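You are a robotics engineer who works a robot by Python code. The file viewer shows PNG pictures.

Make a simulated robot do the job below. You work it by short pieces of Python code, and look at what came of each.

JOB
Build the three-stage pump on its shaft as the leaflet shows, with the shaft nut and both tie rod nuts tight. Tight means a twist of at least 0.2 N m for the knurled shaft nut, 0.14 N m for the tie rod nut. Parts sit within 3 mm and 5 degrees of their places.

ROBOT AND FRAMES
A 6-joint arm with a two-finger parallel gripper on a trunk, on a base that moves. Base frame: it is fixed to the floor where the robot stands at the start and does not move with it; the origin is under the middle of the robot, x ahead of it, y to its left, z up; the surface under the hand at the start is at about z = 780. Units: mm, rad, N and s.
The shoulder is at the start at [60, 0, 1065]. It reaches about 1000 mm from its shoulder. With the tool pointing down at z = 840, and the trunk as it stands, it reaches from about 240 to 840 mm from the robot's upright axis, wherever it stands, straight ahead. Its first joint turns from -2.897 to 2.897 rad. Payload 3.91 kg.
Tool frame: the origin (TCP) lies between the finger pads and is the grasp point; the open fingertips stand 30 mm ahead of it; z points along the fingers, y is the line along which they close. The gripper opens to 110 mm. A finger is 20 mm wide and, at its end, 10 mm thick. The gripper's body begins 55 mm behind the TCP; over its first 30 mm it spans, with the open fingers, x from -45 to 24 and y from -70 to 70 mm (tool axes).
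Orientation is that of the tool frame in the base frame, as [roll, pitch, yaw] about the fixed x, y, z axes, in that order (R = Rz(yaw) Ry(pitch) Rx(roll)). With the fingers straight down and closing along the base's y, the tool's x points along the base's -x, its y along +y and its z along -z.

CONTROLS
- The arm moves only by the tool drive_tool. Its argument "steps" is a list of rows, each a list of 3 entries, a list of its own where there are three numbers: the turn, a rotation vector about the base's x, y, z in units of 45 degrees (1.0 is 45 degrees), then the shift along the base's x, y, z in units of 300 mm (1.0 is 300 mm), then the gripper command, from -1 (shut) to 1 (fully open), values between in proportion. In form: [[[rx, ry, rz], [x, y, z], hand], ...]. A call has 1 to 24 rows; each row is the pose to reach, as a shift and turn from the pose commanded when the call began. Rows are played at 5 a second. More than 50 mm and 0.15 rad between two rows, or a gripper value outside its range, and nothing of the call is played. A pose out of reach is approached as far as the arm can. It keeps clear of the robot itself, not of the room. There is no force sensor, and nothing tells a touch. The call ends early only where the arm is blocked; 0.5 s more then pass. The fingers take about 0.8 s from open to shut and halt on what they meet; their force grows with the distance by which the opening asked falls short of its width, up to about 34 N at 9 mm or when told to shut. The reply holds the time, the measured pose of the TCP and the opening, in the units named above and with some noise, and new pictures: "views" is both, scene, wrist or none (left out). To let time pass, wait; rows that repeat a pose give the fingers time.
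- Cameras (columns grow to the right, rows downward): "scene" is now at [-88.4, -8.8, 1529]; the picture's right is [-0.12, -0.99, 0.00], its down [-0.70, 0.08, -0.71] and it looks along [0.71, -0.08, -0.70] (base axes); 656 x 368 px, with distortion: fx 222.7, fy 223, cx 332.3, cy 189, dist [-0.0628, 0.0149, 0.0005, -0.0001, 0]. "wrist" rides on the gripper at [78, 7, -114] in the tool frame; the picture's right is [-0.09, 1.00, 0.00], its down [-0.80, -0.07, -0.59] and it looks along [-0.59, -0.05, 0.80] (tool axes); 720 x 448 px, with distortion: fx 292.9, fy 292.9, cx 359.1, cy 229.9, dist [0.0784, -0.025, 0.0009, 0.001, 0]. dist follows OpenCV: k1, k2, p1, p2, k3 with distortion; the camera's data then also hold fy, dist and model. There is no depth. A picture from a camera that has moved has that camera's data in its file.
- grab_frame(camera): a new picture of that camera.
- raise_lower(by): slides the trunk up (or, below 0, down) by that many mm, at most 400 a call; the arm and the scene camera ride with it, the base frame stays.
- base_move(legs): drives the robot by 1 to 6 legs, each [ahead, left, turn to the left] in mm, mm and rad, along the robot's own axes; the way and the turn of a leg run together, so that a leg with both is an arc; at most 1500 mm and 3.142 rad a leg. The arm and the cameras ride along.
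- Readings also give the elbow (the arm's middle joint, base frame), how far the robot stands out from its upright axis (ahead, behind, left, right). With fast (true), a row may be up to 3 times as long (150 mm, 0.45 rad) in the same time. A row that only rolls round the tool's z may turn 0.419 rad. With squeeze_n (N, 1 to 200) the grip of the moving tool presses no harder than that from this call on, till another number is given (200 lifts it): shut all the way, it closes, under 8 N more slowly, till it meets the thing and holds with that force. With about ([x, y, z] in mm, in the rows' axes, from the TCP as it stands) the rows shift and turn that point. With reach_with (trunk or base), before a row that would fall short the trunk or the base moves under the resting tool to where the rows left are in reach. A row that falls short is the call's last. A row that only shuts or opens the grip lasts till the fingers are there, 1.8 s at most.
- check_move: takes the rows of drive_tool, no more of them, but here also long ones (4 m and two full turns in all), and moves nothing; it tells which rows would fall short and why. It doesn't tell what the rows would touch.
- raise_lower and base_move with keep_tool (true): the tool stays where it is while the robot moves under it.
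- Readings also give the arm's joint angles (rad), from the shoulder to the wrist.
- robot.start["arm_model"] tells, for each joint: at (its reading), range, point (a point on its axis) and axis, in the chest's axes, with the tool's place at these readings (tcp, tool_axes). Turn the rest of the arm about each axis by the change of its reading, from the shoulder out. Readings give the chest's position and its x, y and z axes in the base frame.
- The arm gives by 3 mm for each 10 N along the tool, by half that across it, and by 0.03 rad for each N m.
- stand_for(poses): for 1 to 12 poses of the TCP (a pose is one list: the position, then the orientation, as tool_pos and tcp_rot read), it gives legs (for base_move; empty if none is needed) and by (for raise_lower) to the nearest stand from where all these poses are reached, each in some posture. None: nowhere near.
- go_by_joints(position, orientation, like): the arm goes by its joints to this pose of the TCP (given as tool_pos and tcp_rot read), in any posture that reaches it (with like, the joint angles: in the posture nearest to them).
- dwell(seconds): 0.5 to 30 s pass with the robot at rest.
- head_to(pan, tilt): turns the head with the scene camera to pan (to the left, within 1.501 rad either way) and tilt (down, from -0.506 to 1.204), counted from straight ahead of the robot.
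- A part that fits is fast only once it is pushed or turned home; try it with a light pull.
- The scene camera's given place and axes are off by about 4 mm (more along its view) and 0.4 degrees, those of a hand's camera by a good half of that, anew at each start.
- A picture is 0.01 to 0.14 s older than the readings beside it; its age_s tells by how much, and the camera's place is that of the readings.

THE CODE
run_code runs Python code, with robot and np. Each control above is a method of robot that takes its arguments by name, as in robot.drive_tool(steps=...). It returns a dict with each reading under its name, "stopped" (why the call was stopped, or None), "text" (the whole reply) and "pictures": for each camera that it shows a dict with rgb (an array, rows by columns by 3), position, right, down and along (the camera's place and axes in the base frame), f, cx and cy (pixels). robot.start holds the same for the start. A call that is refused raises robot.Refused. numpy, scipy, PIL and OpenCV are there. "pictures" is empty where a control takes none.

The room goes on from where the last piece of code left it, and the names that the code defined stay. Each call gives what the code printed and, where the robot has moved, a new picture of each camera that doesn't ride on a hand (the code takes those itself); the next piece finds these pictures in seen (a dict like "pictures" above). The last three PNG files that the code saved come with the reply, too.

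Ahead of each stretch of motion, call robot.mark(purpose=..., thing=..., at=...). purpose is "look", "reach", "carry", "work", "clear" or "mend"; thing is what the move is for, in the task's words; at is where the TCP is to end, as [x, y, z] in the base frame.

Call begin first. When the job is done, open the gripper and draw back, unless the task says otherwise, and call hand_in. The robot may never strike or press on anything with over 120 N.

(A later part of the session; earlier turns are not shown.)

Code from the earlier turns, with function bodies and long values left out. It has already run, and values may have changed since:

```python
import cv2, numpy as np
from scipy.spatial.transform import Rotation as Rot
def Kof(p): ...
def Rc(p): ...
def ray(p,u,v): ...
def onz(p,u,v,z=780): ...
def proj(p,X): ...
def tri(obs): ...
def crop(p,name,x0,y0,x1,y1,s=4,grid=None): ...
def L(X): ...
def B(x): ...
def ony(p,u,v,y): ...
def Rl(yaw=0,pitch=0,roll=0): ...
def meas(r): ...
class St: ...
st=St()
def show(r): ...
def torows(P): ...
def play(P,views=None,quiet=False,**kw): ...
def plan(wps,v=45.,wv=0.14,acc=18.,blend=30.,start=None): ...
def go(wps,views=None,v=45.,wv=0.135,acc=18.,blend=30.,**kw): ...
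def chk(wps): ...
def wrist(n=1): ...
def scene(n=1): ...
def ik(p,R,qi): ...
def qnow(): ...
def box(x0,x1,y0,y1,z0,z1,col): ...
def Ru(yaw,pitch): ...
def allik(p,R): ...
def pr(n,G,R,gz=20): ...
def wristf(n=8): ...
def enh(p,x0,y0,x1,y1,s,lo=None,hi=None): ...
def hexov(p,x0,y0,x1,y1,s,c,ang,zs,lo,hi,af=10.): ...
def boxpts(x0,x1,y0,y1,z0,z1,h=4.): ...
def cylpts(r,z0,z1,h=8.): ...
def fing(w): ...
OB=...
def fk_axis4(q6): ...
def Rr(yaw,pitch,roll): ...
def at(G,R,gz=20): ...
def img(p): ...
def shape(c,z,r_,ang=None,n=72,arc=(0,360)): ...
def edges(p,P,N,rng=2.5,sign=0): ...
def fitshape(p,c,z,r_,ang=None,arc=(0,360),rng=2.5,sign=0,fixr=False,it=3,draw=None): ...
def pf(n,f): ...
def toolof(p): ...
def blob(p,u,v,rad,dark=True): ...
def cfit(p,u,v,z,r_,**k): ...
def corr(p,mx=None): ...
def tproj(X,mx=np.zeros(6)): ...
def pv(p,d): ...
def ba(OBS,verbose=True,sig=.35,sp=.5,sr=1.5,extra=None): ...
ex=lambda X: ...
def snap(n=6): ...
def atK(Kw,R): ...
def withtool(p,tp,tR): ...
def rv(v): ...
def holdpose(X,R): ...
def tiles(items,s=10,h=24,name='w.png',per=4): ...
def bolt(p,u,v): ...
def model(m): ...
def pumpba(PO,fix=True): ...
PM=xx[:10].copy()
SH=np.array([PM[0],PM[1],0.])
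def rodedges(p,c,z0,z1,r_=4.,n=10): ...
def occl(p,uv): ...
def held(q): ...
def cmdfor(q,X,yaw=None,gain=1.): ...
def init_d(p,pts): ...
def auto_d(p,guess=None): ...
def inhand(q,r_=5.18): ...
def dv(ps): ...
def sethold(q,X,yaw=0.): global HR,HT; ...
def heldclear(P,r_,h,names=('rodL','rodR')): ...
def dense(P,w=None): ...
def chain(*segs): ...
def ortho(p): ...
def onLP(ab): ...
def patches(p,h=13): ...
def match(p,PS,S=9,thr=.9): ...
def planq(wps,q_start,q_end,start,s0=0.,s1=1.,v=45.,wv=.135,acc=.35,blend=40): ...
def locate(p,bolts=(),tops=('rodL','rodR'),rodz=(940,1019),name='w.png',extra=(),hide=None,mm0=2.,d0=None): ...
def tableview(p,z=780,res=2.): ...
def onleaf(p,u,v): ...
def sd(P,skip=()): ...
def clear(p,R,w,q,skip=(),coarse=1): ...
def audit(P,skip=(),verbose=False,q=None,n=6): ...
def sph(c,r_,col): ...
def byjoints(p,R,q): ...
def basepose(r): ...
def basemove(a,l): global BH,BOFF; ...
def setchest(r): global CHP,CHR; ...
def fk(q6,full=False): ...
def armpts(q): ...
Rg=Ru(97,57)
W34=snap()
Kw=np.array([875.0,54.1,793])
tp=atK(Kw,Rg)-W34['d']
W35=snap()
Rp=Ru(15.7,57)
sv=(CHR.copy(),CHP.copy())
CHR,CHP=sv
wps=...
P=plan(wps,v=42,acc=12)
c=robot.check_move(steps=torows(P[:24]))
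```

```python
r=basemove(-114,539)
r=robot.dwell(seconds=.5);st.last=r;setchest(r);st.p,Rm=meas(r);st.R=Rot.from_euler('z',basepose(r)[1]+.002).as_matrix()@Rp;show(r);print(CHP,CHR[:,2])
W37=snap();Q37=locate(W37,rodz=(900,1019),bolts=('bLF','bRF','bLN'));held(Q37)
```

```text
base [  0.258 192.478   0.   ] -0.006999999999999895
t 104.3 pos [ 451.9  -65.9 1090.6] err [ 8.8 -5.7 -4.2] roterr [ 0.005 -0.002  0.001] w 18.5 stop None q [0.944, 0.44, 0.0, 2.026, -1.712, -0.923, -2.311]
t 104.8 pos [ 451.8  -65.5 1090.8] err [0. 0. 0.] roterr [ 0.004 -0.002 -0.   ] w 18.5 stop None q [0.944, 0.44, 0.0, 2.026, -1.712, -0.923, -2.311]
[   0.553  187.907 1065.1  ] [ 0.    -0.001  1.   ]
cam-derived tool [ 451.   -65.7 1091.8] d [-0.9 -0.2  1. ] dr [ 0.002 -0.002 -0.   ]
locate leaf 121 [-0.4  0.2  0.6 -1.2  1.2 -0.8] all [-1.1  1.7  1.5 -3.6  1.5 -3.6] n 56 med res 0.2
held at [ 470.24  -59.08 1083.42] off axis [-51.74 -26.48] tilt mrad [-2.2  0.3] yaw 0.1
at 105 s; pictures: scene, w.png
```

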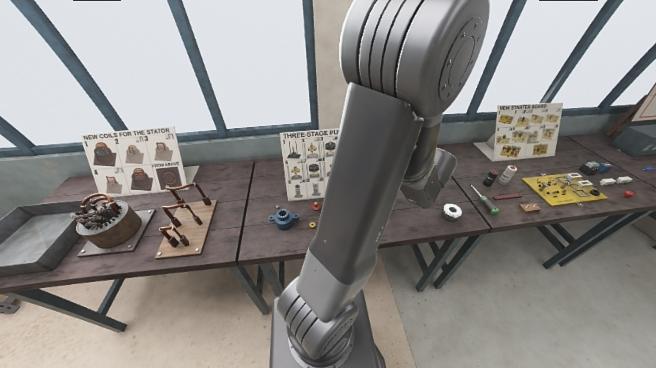

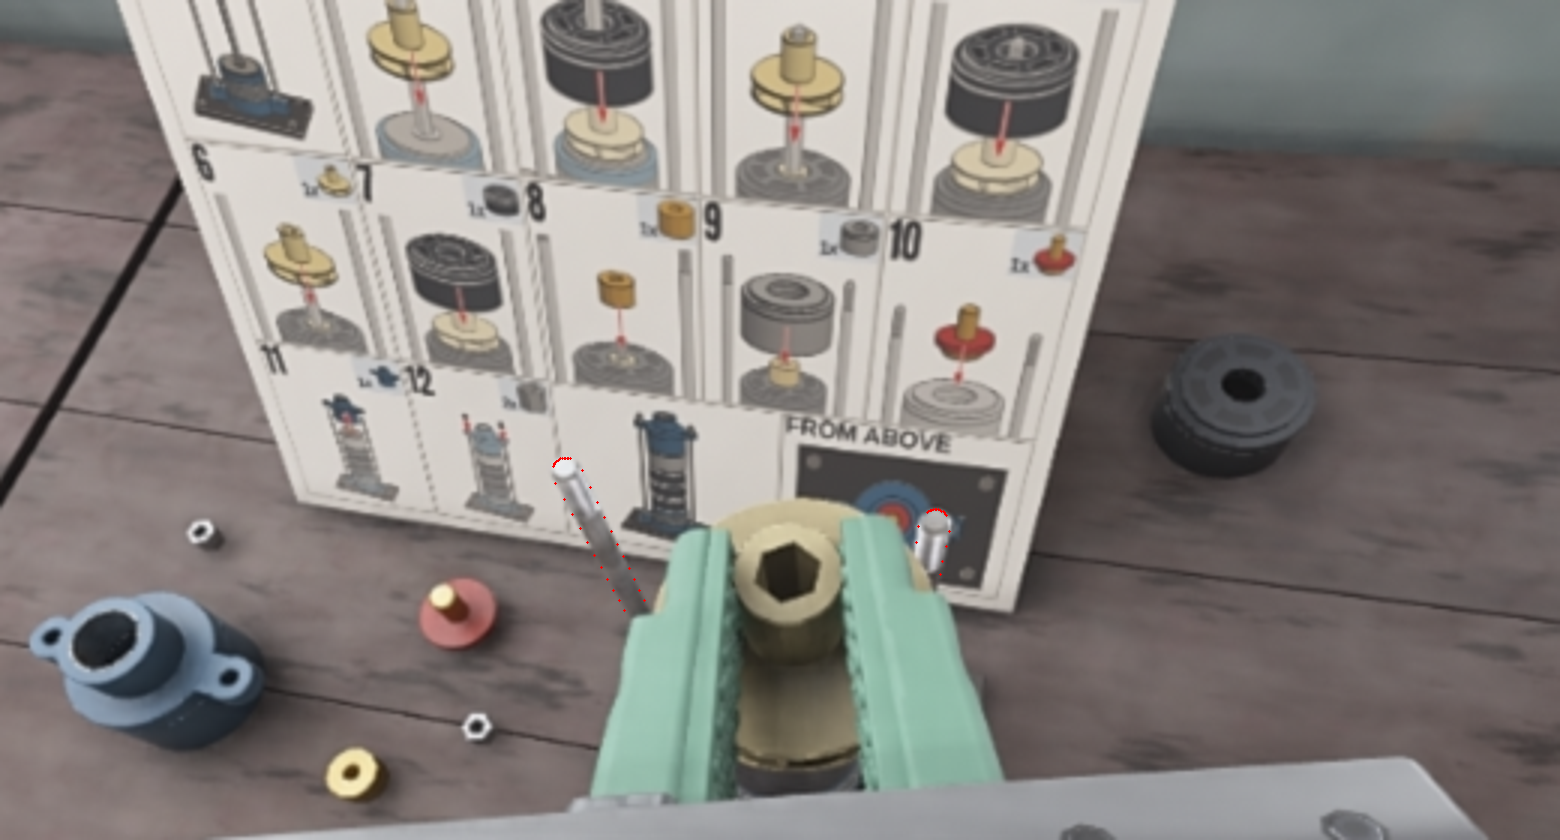

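```python
p1,R1=cmdfor(Q37,SH+[0,0,983],PM[2],gain=.6)
P=plan([(p1+[-10,-1,45],R1,0),(p1,R1,0)],v=30,acc=10);audit(dense(P,19),n=3);heldclear(P,28,30,('rodL','rodR','shaft'))
r=play(P)
W38=snap();Q38=locate(W38,rodz=(910,1019));held(Q38);inhand(Q38,5.28)
```

```text
rows 21 q end [  42.   40.  117.  -74.  -47. -153.] maxstep [1. 1. 0. 2. 1. 2.] lim margin [110.  78.  34.  66.  63.  19.] min|q5| 47.0
{'fing-rodR': 18.4, 'fing-shaft': 19.3, 'fing-rodL': 26.0}
held clearance 4.1
t 107.5 pos [504.9 -38.  993.6] err [1.3 1.1 3.2] roterr [ 0.003 -0.002 -0.003] w 18.5 stop None q [0.721, 0.681, 0.0, 2.053, -1.29, -0.826, -2.667]
cam-derived tool [501.6 -35.9 993.9] d [-2.   3.2  3.6] dr [ 0.001 -0.002 -0.002]
locate leaf 120 [ 0.2 -0.5 -0.  -2.9  1.  -3. ] all [-0.   0.3  0.3 -4.5  1.3 -4.7] n 86 med res 0.19
held at [521.94 -30.83 984.35] off axis [-0.05  1.77] tilt mrad [-2.9  0.2] yaw 0.1
in hand uv [362.13 190.15] r 5.3 ang -0.0 rms 0.09
at 107 s; pictures: scene, w.png
```

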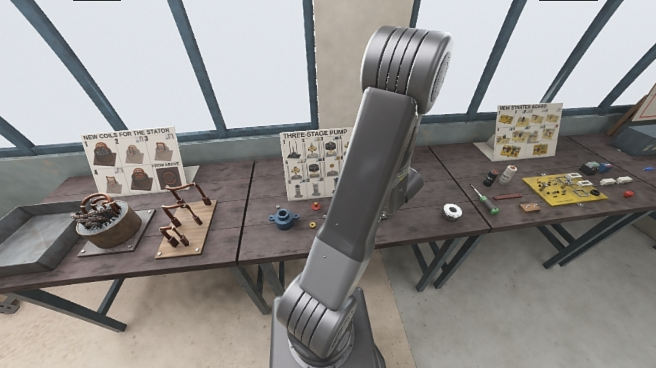

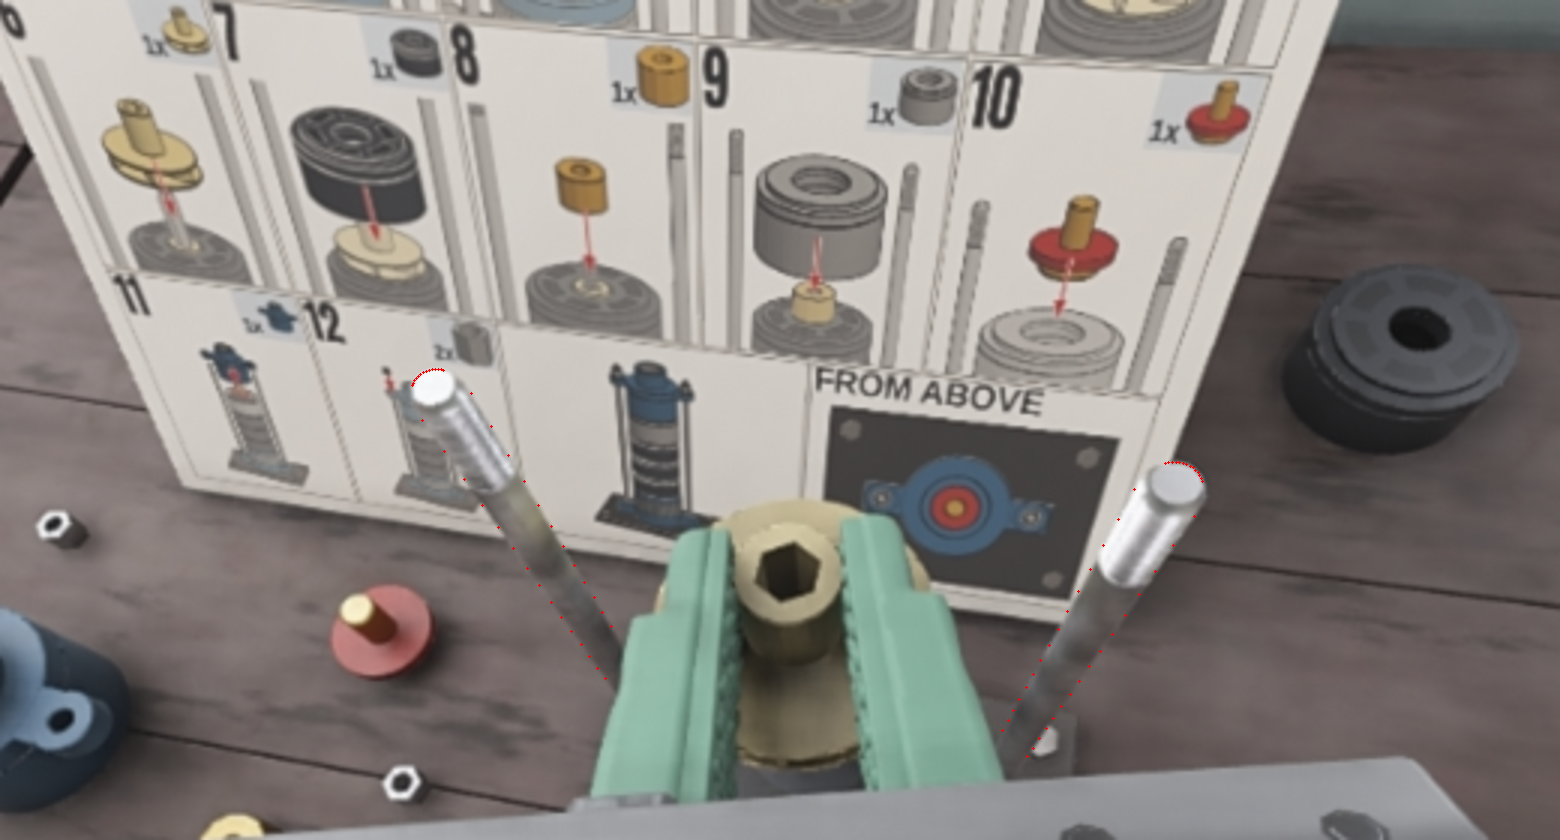

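```python
p1,R1=cmdfor(Q38,SH+[0,0,965],PM[2],gain=.7)
r=play(plan([(np.r_[p1[:2],st.p[2]-3],R1,0),(p1,R1,0)],v=5,wv=.05,acc=6,blend=1))
W39=snap();Q39=locate(W39,rodz=(910,1019),name='w1.png');X,_=held(Q39)
if np.hypot(*(X-SH)[:2])<1.5 and X[2]<968:
    p1,R1=cmdfor(Q39,SH+[0,0,952],PM[2],gain=.5)
    r=play(plan([(np.r_[p1[:2],st.p[2]-1],R1,0),(p1,R1,0)],v=5,wv=.05,acc=6,blend=1))
    W40=snap(3);Q40=locate(W40,rodz=(910,1019),name=None);X,_=held(Q40)
    if X[2]<954:
        p1,R1=cmdfor(Q40,SH+[0,0,930],gain=0)
        r=play(plan([(p1,R1,0)],v=7,wv=.05,acc=5,blend=1))
        W41=snap();Q41=locate(W41,rodz=(910,1015),tops=('shaft',));held(Q41)
```

```text
t 108.5 pos [503.2 -38.9 974.2] err [-0.4  2.   3.2] roterr [ 0.003 -0.     0.002] w 18.5 stop None q [0.724, 0.733, 0.0, 2.047, -1.264, -0.845, -2.724]
cam-derived tool [502.1 -39.3 973.8] d [-1.5  1.7  2.8] dr [-0.001 -0.001  0.002]
locate leaf 129 [-0.6  0.5  1.7 -1.9  0.6 -1.9] all [-0.8  1.4  2.  -3.5  0.7 -3.8] n 91 med res 0.29
held at [521.67 -32.83 965.88] off axis [-0.31 -0.24] tilt mrad [-1.5  0.9] yaw 0.6
t 109.5 pos [503.  -39.4 959.5] err [-0.9  1.3  2.4] roterr [ 0.002 -0.001  0.008] w 18.5 stop None q [0.717, 0.768, 0.0, 2.047, -1.225, -0.852, -2.772]
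cam-derived tool [502.4 -38.6 961.1] d [-1.6  2.1  3.9] dr [-0.002  0.     0.004]
locate leaf 127 [-0.5  0.6  0.8 -2.8  0.1 -1.4] all [-0.8  1.4  0.9 -3.9  0.1 -3.8] n 92 med res 0.23
held at [522.06 -32.24 952.14] off axis [0.07 0.35] tilt mrad [-2.8  0.6] yaw 0.6
t 110.5 pos [504.  -39.2 940.3] err [0.1 1.9 5.3] roterr [ 0.    -0.003  0.003] w 18.5 stop None q [0.71, 0.822, 0.0, 2.044, -1.175, -0.873, -2.838]
cam-derived tool [502.5 -38.5 939.7] d [-1.4  2.6  4.8] dr [-0.001 -0.005  0.004]
locate leaf 119 [-0.6  0.2  0.7 -1.9  2.2 -1.7] all [-0.1  1.1  1.9 -3.9  5.9 -3.7] n 78 med res 0.3
held at [522.09 -32.37 931.44] off axis [0.1  0.22] tilt mrad [-2.1  1.1] yaw 0.6
at 110 s; pictures: scene, w1.png, w.png
```

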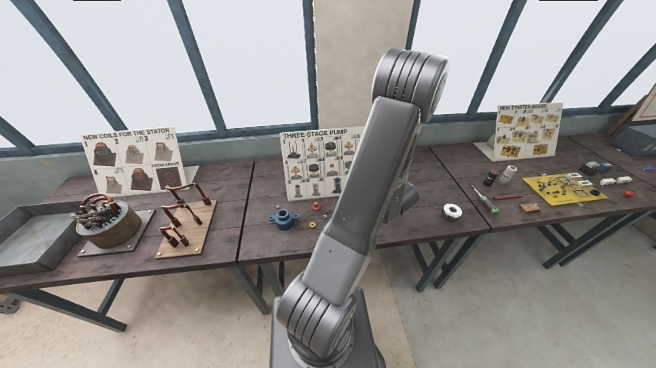

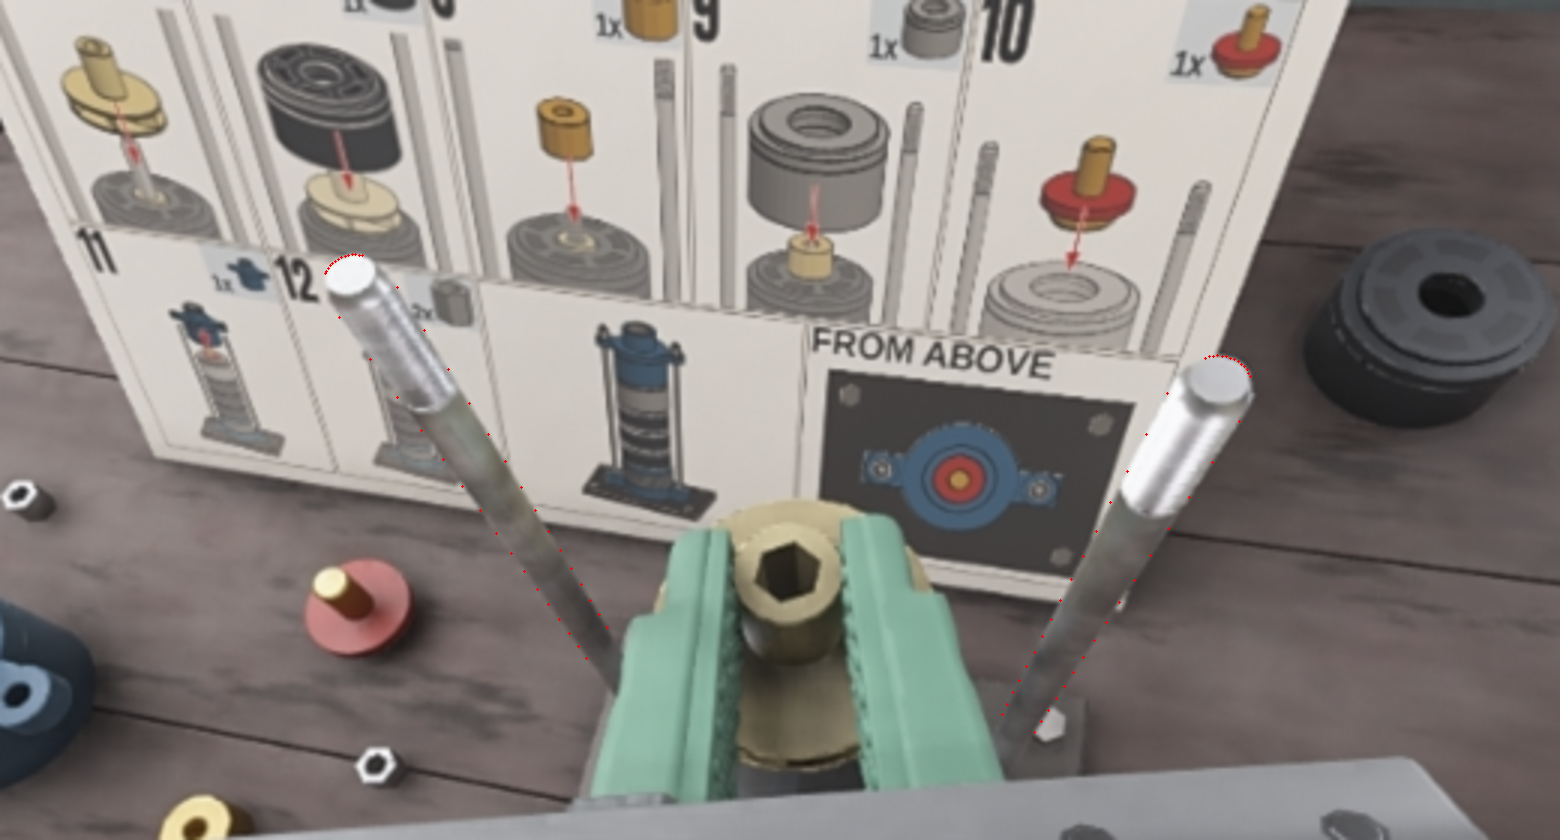

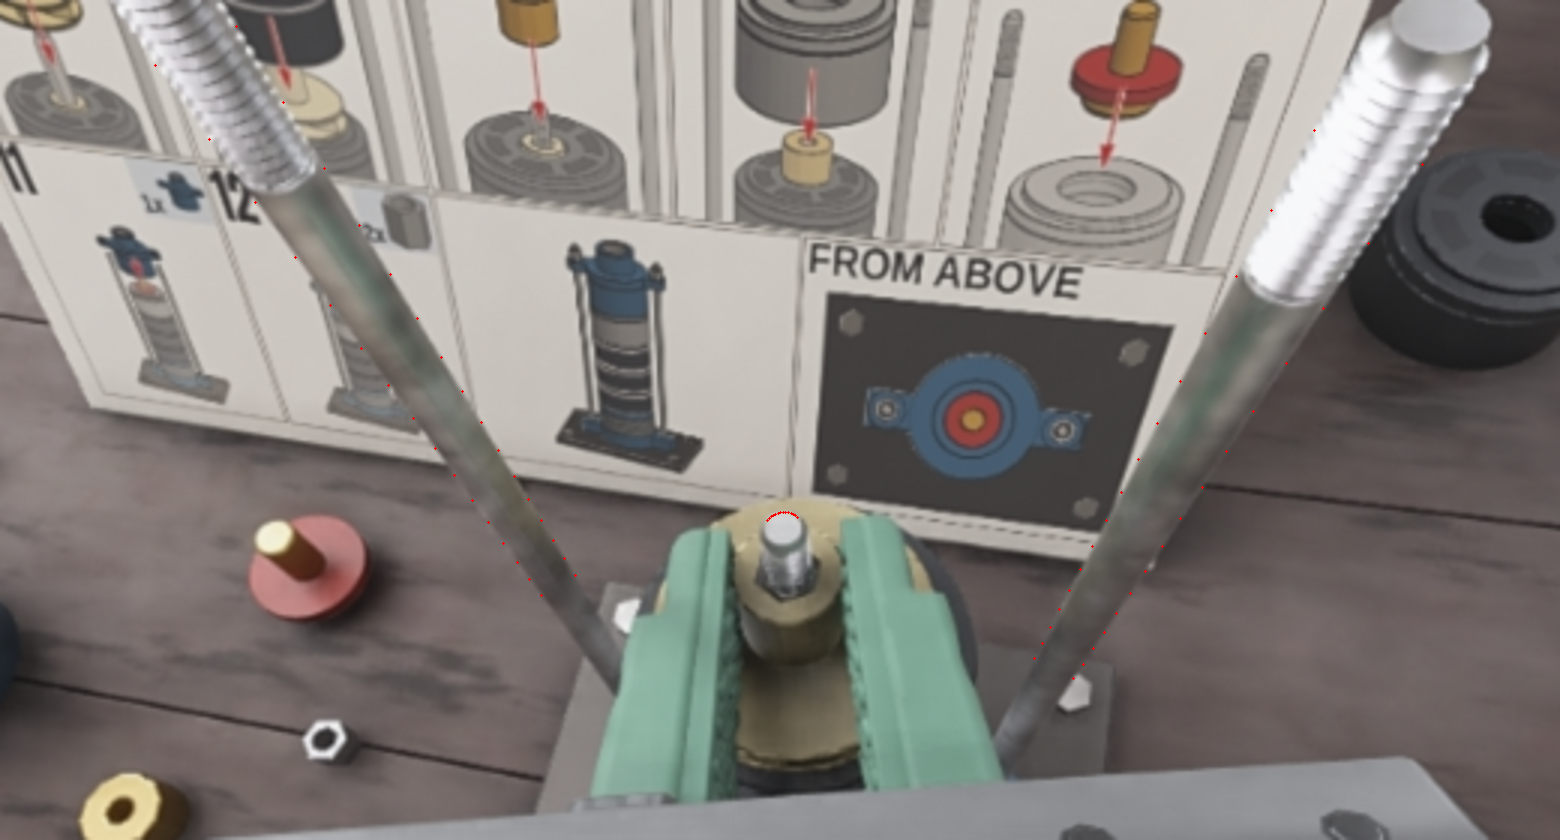

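```python
st.p=st.p+[-.7,2,2.8];OB['imp']=(*SH[:2],28,912);OB['shaft']=(*SH[:2],10,946.5)
fC=fitshape(Q38,(759.5,-229),811,11.4,rng=4,sign=1);pf('dC',fC)
Rd_=Ru(28,62);K=np.r_[fC['c'],788.]-2*dv(28);pre=atK(K+[0,0,42],Rd_)
p1=st.p+[0,0,3];P0=[(p1,st.R,19),(p1,st.R,36)]
back=p1-dv(16)*62+[0,-4,22]
P=plan([(back,Ru(24,57),38),((450,-150,965),Ru(28,60),70),((620,-275,925),Rd_,96),(pre,Rd_,96)],start=P0[-1],blend=22)
audit(dense(P0+P),skip=('shaft',),n=8);audit([(atK(K,Rd_),Rd_,96)],skip=('dC',),q=np.radians([43,86,49,-97,-55,-126]),n=8);print(robot.check_move(steps=torows(P0+P))['text'])
```

```text
dC {'c': array([ 761.03, -228.75]), 'r': np.float64(11.09), 'ang': np.float64(0.0), 'uv': array([572.57, 109.18]), 'rms': 0.19}
rows 48 q end [  46.   86.   38. -106.  -62. -117.] maxstep [3. 2. 4. 5. 2. 2.] lim margin [102.  32.  34.  56.  48.   9.] min|q5| 50.0
{'fing-imp': 2.0, 'fing-rodR': 10.1, 'fing-stack': 11.0, 'fing-rodL': 17.5, 'fing-dC': 20.2, 'body-rodR': 35.9, 'fing-table': 49.6, 'wrist-rodR': 56.1}
rows 1 q end [  46.   91.   35. -106.  -62. -118.] maxstep  lim margin [118.  27.  33.  58.  53.  54.] min|q5| 62.0
{'fing-table': 7.6, 'body-table': 16.6, 'w5-table': 24.0, 'wrist-table': 28.1, 'fore-table': 29.0, 'w5-grey': 49.2, 'fore-grey': 54.2, 'body-leaflet': 63.1}
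every row is in reach
at 110 s; pictures: scene
```

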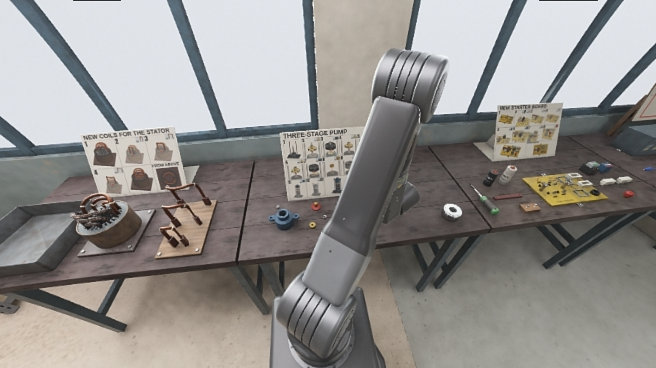

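```python
robot.mark(purpose='clear',thing='third impeller',at=B(back).tolist())
r=play(P0+plan([(back,Ru(24,57),38)],start=P0[-1],acc=30))
W42=snap(4)
robot.mark(purpose='reach',thing='third diffuser',at=B(atK(K,Rd_)).tolist())
P=plan([((450,-150,965),Ru(28,60),70),((620,-275,925),Rd_,96),(pre,Rd_,96)],blend=25);audit(dense(P),n=4)
r=play(P)
W43=snap()
Q42=locate(W42,rodz=(910,1000),tops=('shaft',),name='w1.png')
for z in(910,913): pf(('disc',z),fitshape(Q42,SH,z,27.7,arc=(-60,90),rng=3))
crop(W43,'w.png',100,0,620,280,3,20)
for z in(809,812):
    f=fitshape(W43,K,z,11.5,rng=7,sign=1);pf(('hole',z),f)
    pf('spigot',fitshape(W43,f['c'],z,30.5,rng=3,arc=(110,300)))
```

```text
t 112.5 pos [445.  -59.7 962.2] err [ 1.4  0.4 -0.6] roterr [ 0.006 -0.003 -0.004] w 37.6 stop None q [0.951, 0.763, 0.0, 2.056, -1.59, -0.97, -2.751]
cam-derived tool [442.2 -59.1 963. ] d [-1.4  1.   0.3] dr [ 0.004 -0.003 -0.003]
rows 36 q end [  46.   86.   38. -106.  -62. -117.] maxstep [1. 2. 4. 2. 2. 2.] lim margin [102.  32.  35.  56.  48.  15.] min|q5| 56.0
{'fing-dC': 20.2, 'fing-rodR': 33.5, 'fing-stack': 46.0, 'fing-imp': 46.7}
t 115.3 pos [ 741.6 -239.9  853.2] err [1.8 0.1 0.7] roterr [ 0.005  0.002 -0.002] w 95.3 stop None q [0.796, 1.503, 0.0, 0.672, -1.852, -1.084, -2.032]
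cam-derived tool [ 739.8 -239.8  852.5] d [0.  0.3 0.1] dr [-0.  0. -0.]
locate leaf 100 [-0.2 -0.4  0.7 -2.8  0.9 -2. ] all [-0.3  0.3  1.6 -4.2  2.8 -3.9] n 76 med res 0.2
('disc', 910) {'c': array([523.  , -31.69]), 'r': np.float64(28.31), 'ang': np.float64(0.0), 'uv': array([370.7 , 141.02]), 'rms': 0.45}
('disc', 913) {'c': array([520.89, -32.56]), 'r': np.float64(27.85), 'ang': np.float64(0.0), 'uv': array([370.68, 141.  ]), 'rms': 0.45}
('hole', 809) {'c': array([ 763.5 , -227.98]), 'r': np.float64(11.48), 'ang': np.float64(0.0), 'uv': array([366.65, 215.02]), 'rms': 0.17}
spigot {'c': array([ 763.31, -228.17]), 'r': np.float64(30.8), 'ang': np.float64(0.0), 'uv': array([366.79, 215.36]), 'rms': 0.16}
('hole', 812) {'c': array([ 762.08, -228.81]), 'r': np.float64(11.27), 'ang': np.float64(0.0), 'uv': array([366.65, 215.03]), 'rms': 0.18}
spigot {'c': array([ 761.9 , -228.99]), 'r': np.float64(30.24), 'ang': np.float64(0.0), 'uv': array([366.79, 215.36]), 'rms': 0.16}
at 115 s; pictures: scene, w1.png, w.png
```

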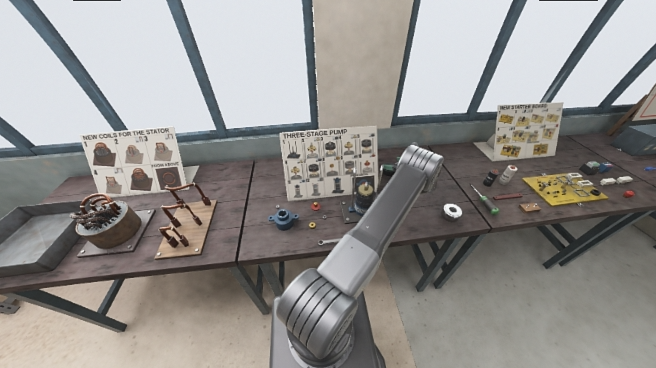

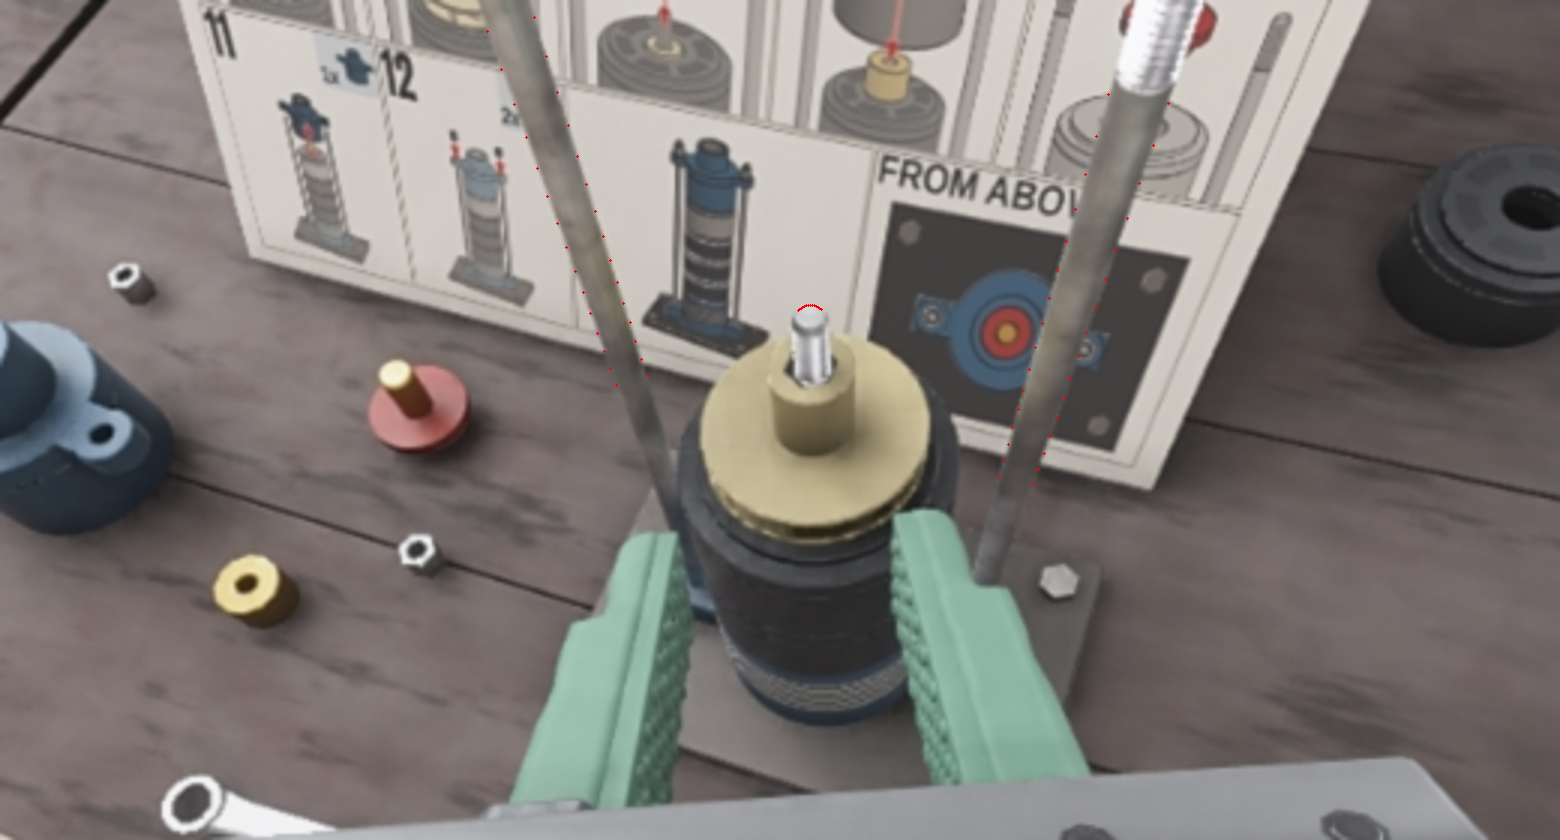

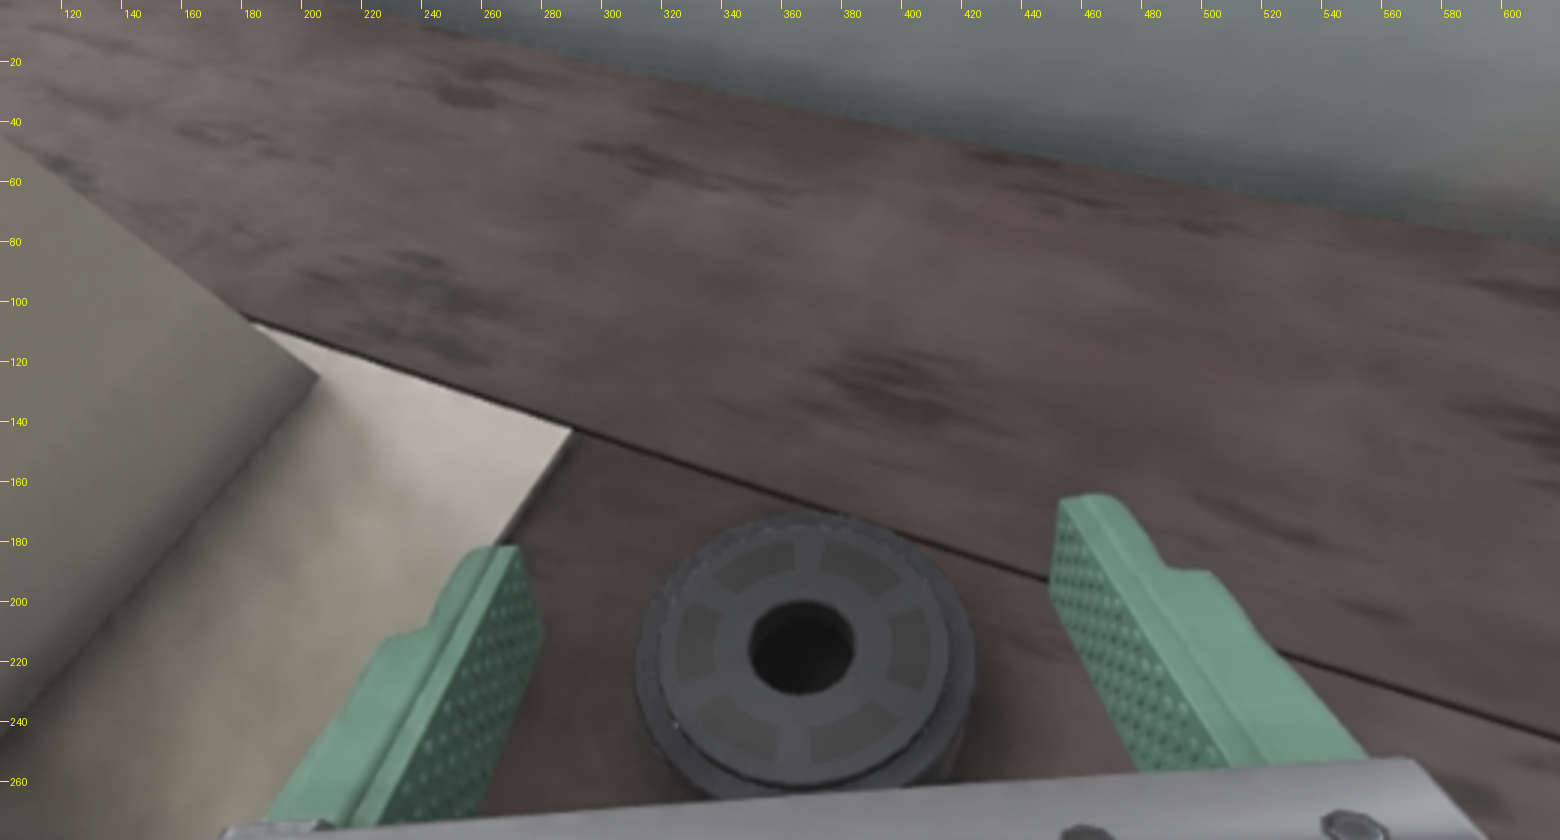

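```python
c=np.array([762.6,-228.6,788.5]);tp=atK(c-2*dv(28),Rd_)-W43['d']
r=play(plan([(tp,Rd_,86)],acc=14)+[(tp,Rd_,0)])
W44=snap()
crop(W44,'w.png',200,80,520,280,5,20)
for z in(809,811):
    f=fitshape(W44,c,z,11.4,rng=5,sign=1);pf(('hole',z),f)
    pf('spigot',fitshape(W44,f['c'],z,30.5,rng=3,arc=(110,300)))
```

```text
t 117.7 pos [ 742.4 -238.6  811.3] err [1.1 1.5 0.4] roterr [ 0.008 -0.006 -0.003] w 72.3 stop None q [0.794, 1.587, 0.0, 0.614, -1.831, -1.079, -2.061]
cam-derived tool [ 740.4 -239.2  810.2] d [-1.   0.9 -0.7] dr [ 0.004 -0.006 -0.004]
('hole', 809) {'c': array([ 762.25, -227.58]), 'r': np.float64(11.22), 'ang': np.float64(0.0), 'uv': array([360.83, 178.68]), 'rms': 0.29}
spigot {'c': array([ 762.45, -227.53]), 'r': np.float64(30.86), 'ang': np.float64(0.0), 'uv': array([360.91, 178.35]), 'rms': 0.29}
('hole', 811) {'c': array([ 761.  , -228.33]), 'r': np.float64(11.04), 'ang': np.float64(0.0), 'uv': array([360.84, 178.68]), 'rms': 0.29}
spigot {'c': array([ 761.18, -228.28]), 'r': np.float64(30.35), 'ang': np.float64(0.0), 'uv': array([360.9 , 178.37]), 'rms': 0.29}
at 118 s; pictures: scene, w.png
```

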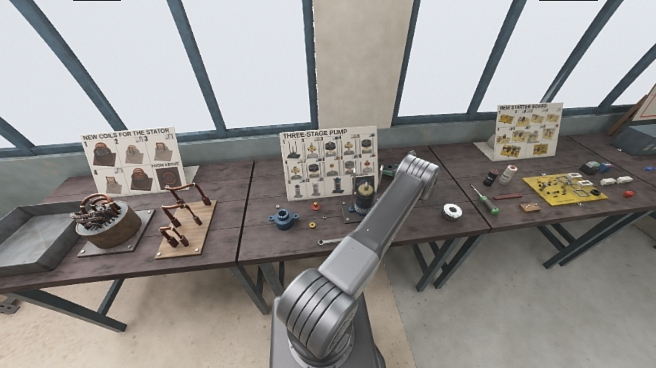

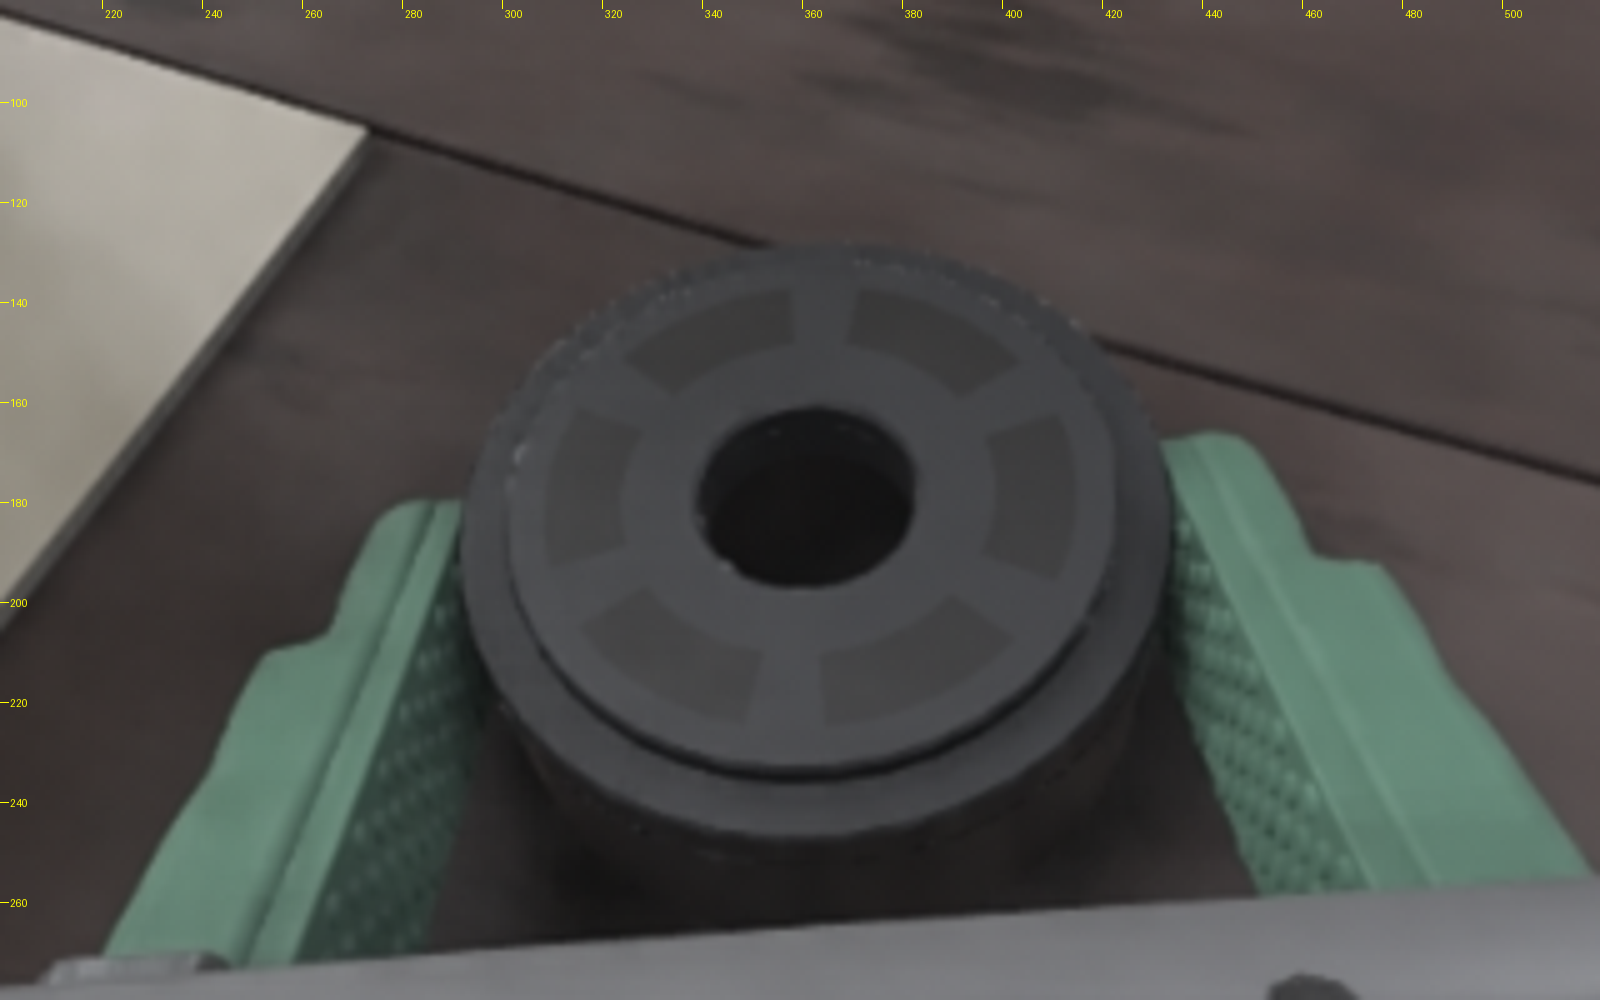

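```python
sethold(W44,(761.55,-228.05,810.4));del OB['dC']
Rd2=Ru(65,62);off=np.array([.5,-1.0,0])
P=chain(([(holdpose((755,-230,890),Rd_),Rd_,0),(holdpose((640,-200,1040),Ru(48,62)),Ru(48,62),0),(holdpose((565,-115,1085),Rd2),Rd2,0),(holdpose(SH+off+[0,0,1072],Rd2),Rd2,0)],dict(blend=35,acc=14)),
        ([(holdpose(SH+off+[0,0,976],Rd2),Rd2,0)],dict(v=22,acc=9)))
audit(dense(P,73),n=8);heldclear(P,37,33);c=robot.check_move(steps=torows(P));print(c['text'])
```

```text
HT [11.244 -0.012 21.136]
rows 63 q end [  51.   55.   86. -127.  -83. -146.] maxstep [1. 2. 3. 1. 2. 1.] lim margin [111.  27.  33.  36.  18.  26.] min|q5| 62.0
{'fing-table': 10.7, 'fing-rodR': 11.9, 'body-rodR': 12.8, 'body-table': 19.7, 'fing-shaft': 26.6, 'w5-table': 26.9, 'wrist-table': 31.2, 'fore-table': 31.9}
held clearance 8.0
every row is in reach
at 118 s; pictures: scene
```

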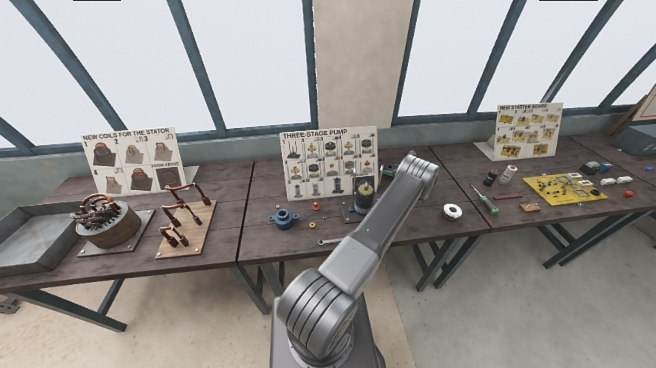

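```python
robot.mark(purpose='carry',thing='third diffuser',at=B(holdpose(SH+[0,0,931],Rd2)).tolist())
r=play(P)
W45=snap();Q45=locate(W45,rodz=(965,1019),name='w1.png');X,_=held(Q45)
if np.hypot(*(X-SH)[:2])<4:
    p1,R1=cmdfor(Q45,SH+[0,0,943],gain=.6)
    r=play(plan([(p1,R1,0)],v=12,acc=7))
    W46=snap();Q46=locate(W46,rodz=(945,1015),tops=('rodR',));X,_=held(Q46)
```

```text
t 122.3 pos [513.9 -54.6 975.3] err [ 1.5  0.7 -0.7] roterr [ 0.01   0.005 -0.   ] w 72.3 stop None q [0.888, 0.967, 0.0, 1.497, -2.218, -1.457, -2.532]
cam-derived tool [512.9 -54.5 975.2] d [ 0.5  0.7 -0.8] dr [0.009 0.002 0.001]
locate leaf 100 [-0.4 -0.5  0.9 -2.   0.8 -3.1] all [-0.6 -0.1  1.6 -3.3  1.8 -4.3] n 76 med res 0.2
held at [522.44 -33.53 976.65] off axis [ 0.46 -0.94] tilt mrad [0.2 5.5] yaw 37.1
t 123.5 pos [512.5 -54.3 942.4] err [0.6 0.1 0.1] roterr [ 0.002  0.    -0.002] w 72.3 stop None q [0.888, 1.023, 0.0, 1.501, -2.21, -1.415, -2.59]
cam-derived tool [510.8 -54.4 942.5] d [-1.1 -0.   0.2] dr [-0.002  0.     0.001]
locate leaf 96 [ 0.4 -0.4  1.7 -1.3 -0.3 -3.3] all [ 0.2 -0.2  1.8 -2.  -0.9 -3.8] n 63 med res 0.24
held at [521.52 -33.25 944.17] off axis [-0.47 -0.66] tilt mrad [-10.    1.1] yaw 37.1
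at 123 s; pictures: scene, w1.png, w.png
```

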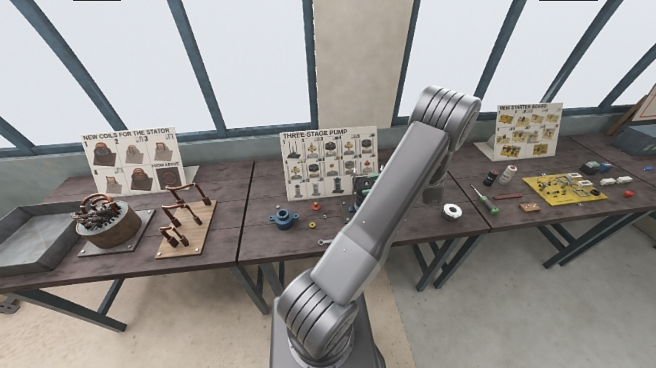

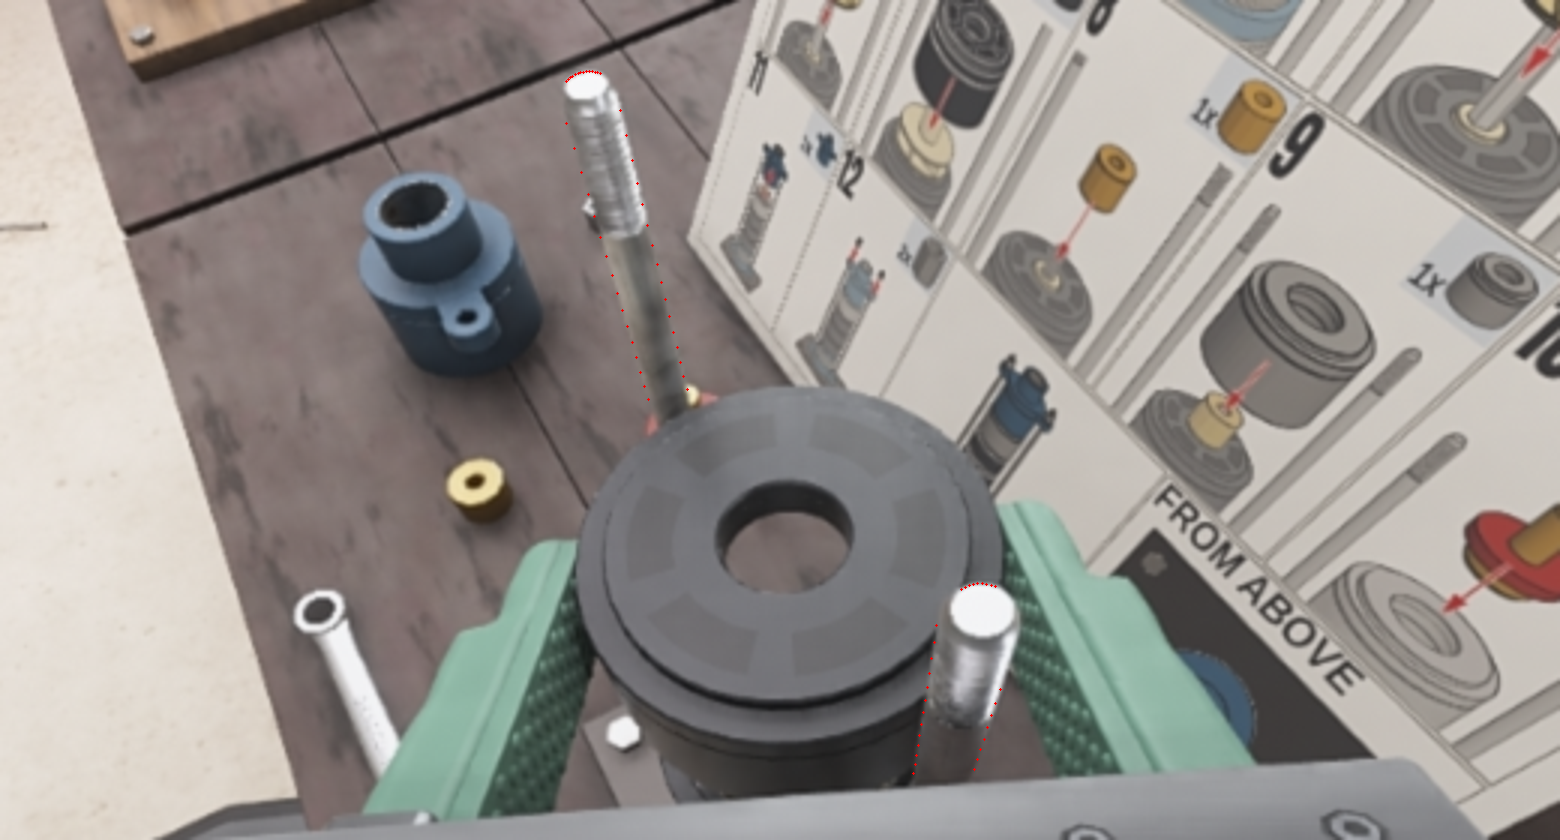

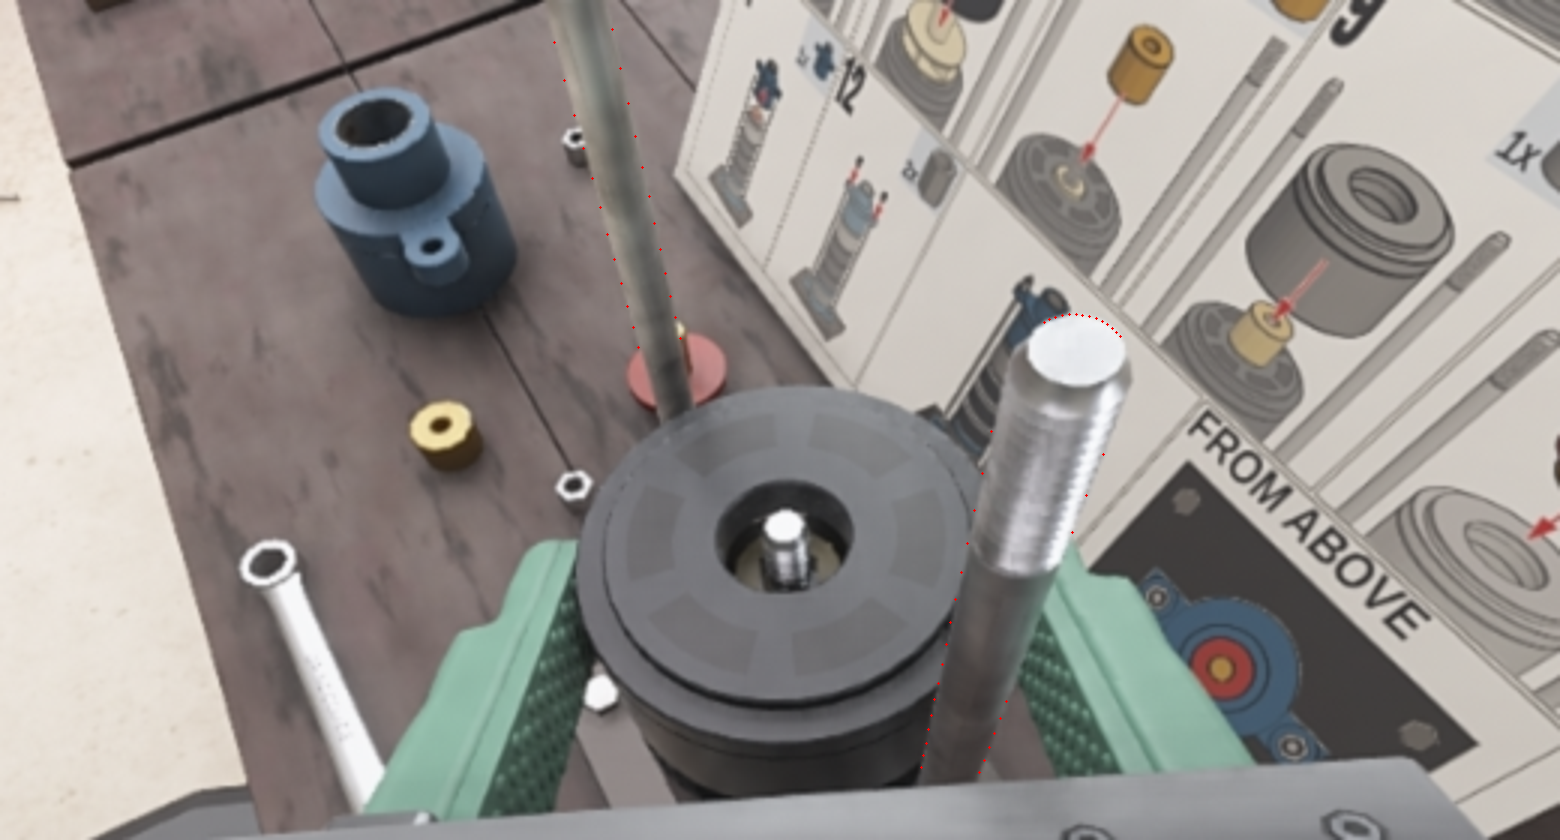

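```python
p1,R1=cmdfor(Q46,SH+[-.1,-.1,928],gain=.45)
r=play(plan([(np.r_[p1[:2],st.p[2]-2],R1,0),(p1,R1,0)],v=5,wv=.05,acc=6,blend=1))
W47=snap();Q47=locate(W47,rodz=(935,1010),tops=('shaft',));X,_=held(Q47)
```

```text
t 124.4 pos [512.9 -54.3 929.8] err [ 0.6 -0.5  3.8] roterr [ 0.008 -0.    -0.001] w 72.3 stop None q [0.888, 1.052, 0.0, 1.494, -2.204, -1.41, -2.606]
cam-derived tool [512.4 -52.7 930.5] d [0.1 1.1 4.5] dr [ 0.005 -0.001  0.001]
locate leaf 84 [-0.7 -1.4  0.7 -2.8  1.8 -4.1] all [-1.2 -1.3  0.6 -3.3  0.2 -4.7] n 61 med res 0.28
held at [521.69 -32.83 931.07] off axis [-0.3  -0.24] tilt mrad [ 0.  -1.3] yaw 37.1
at 124 s; pictures: scene, w.png
```

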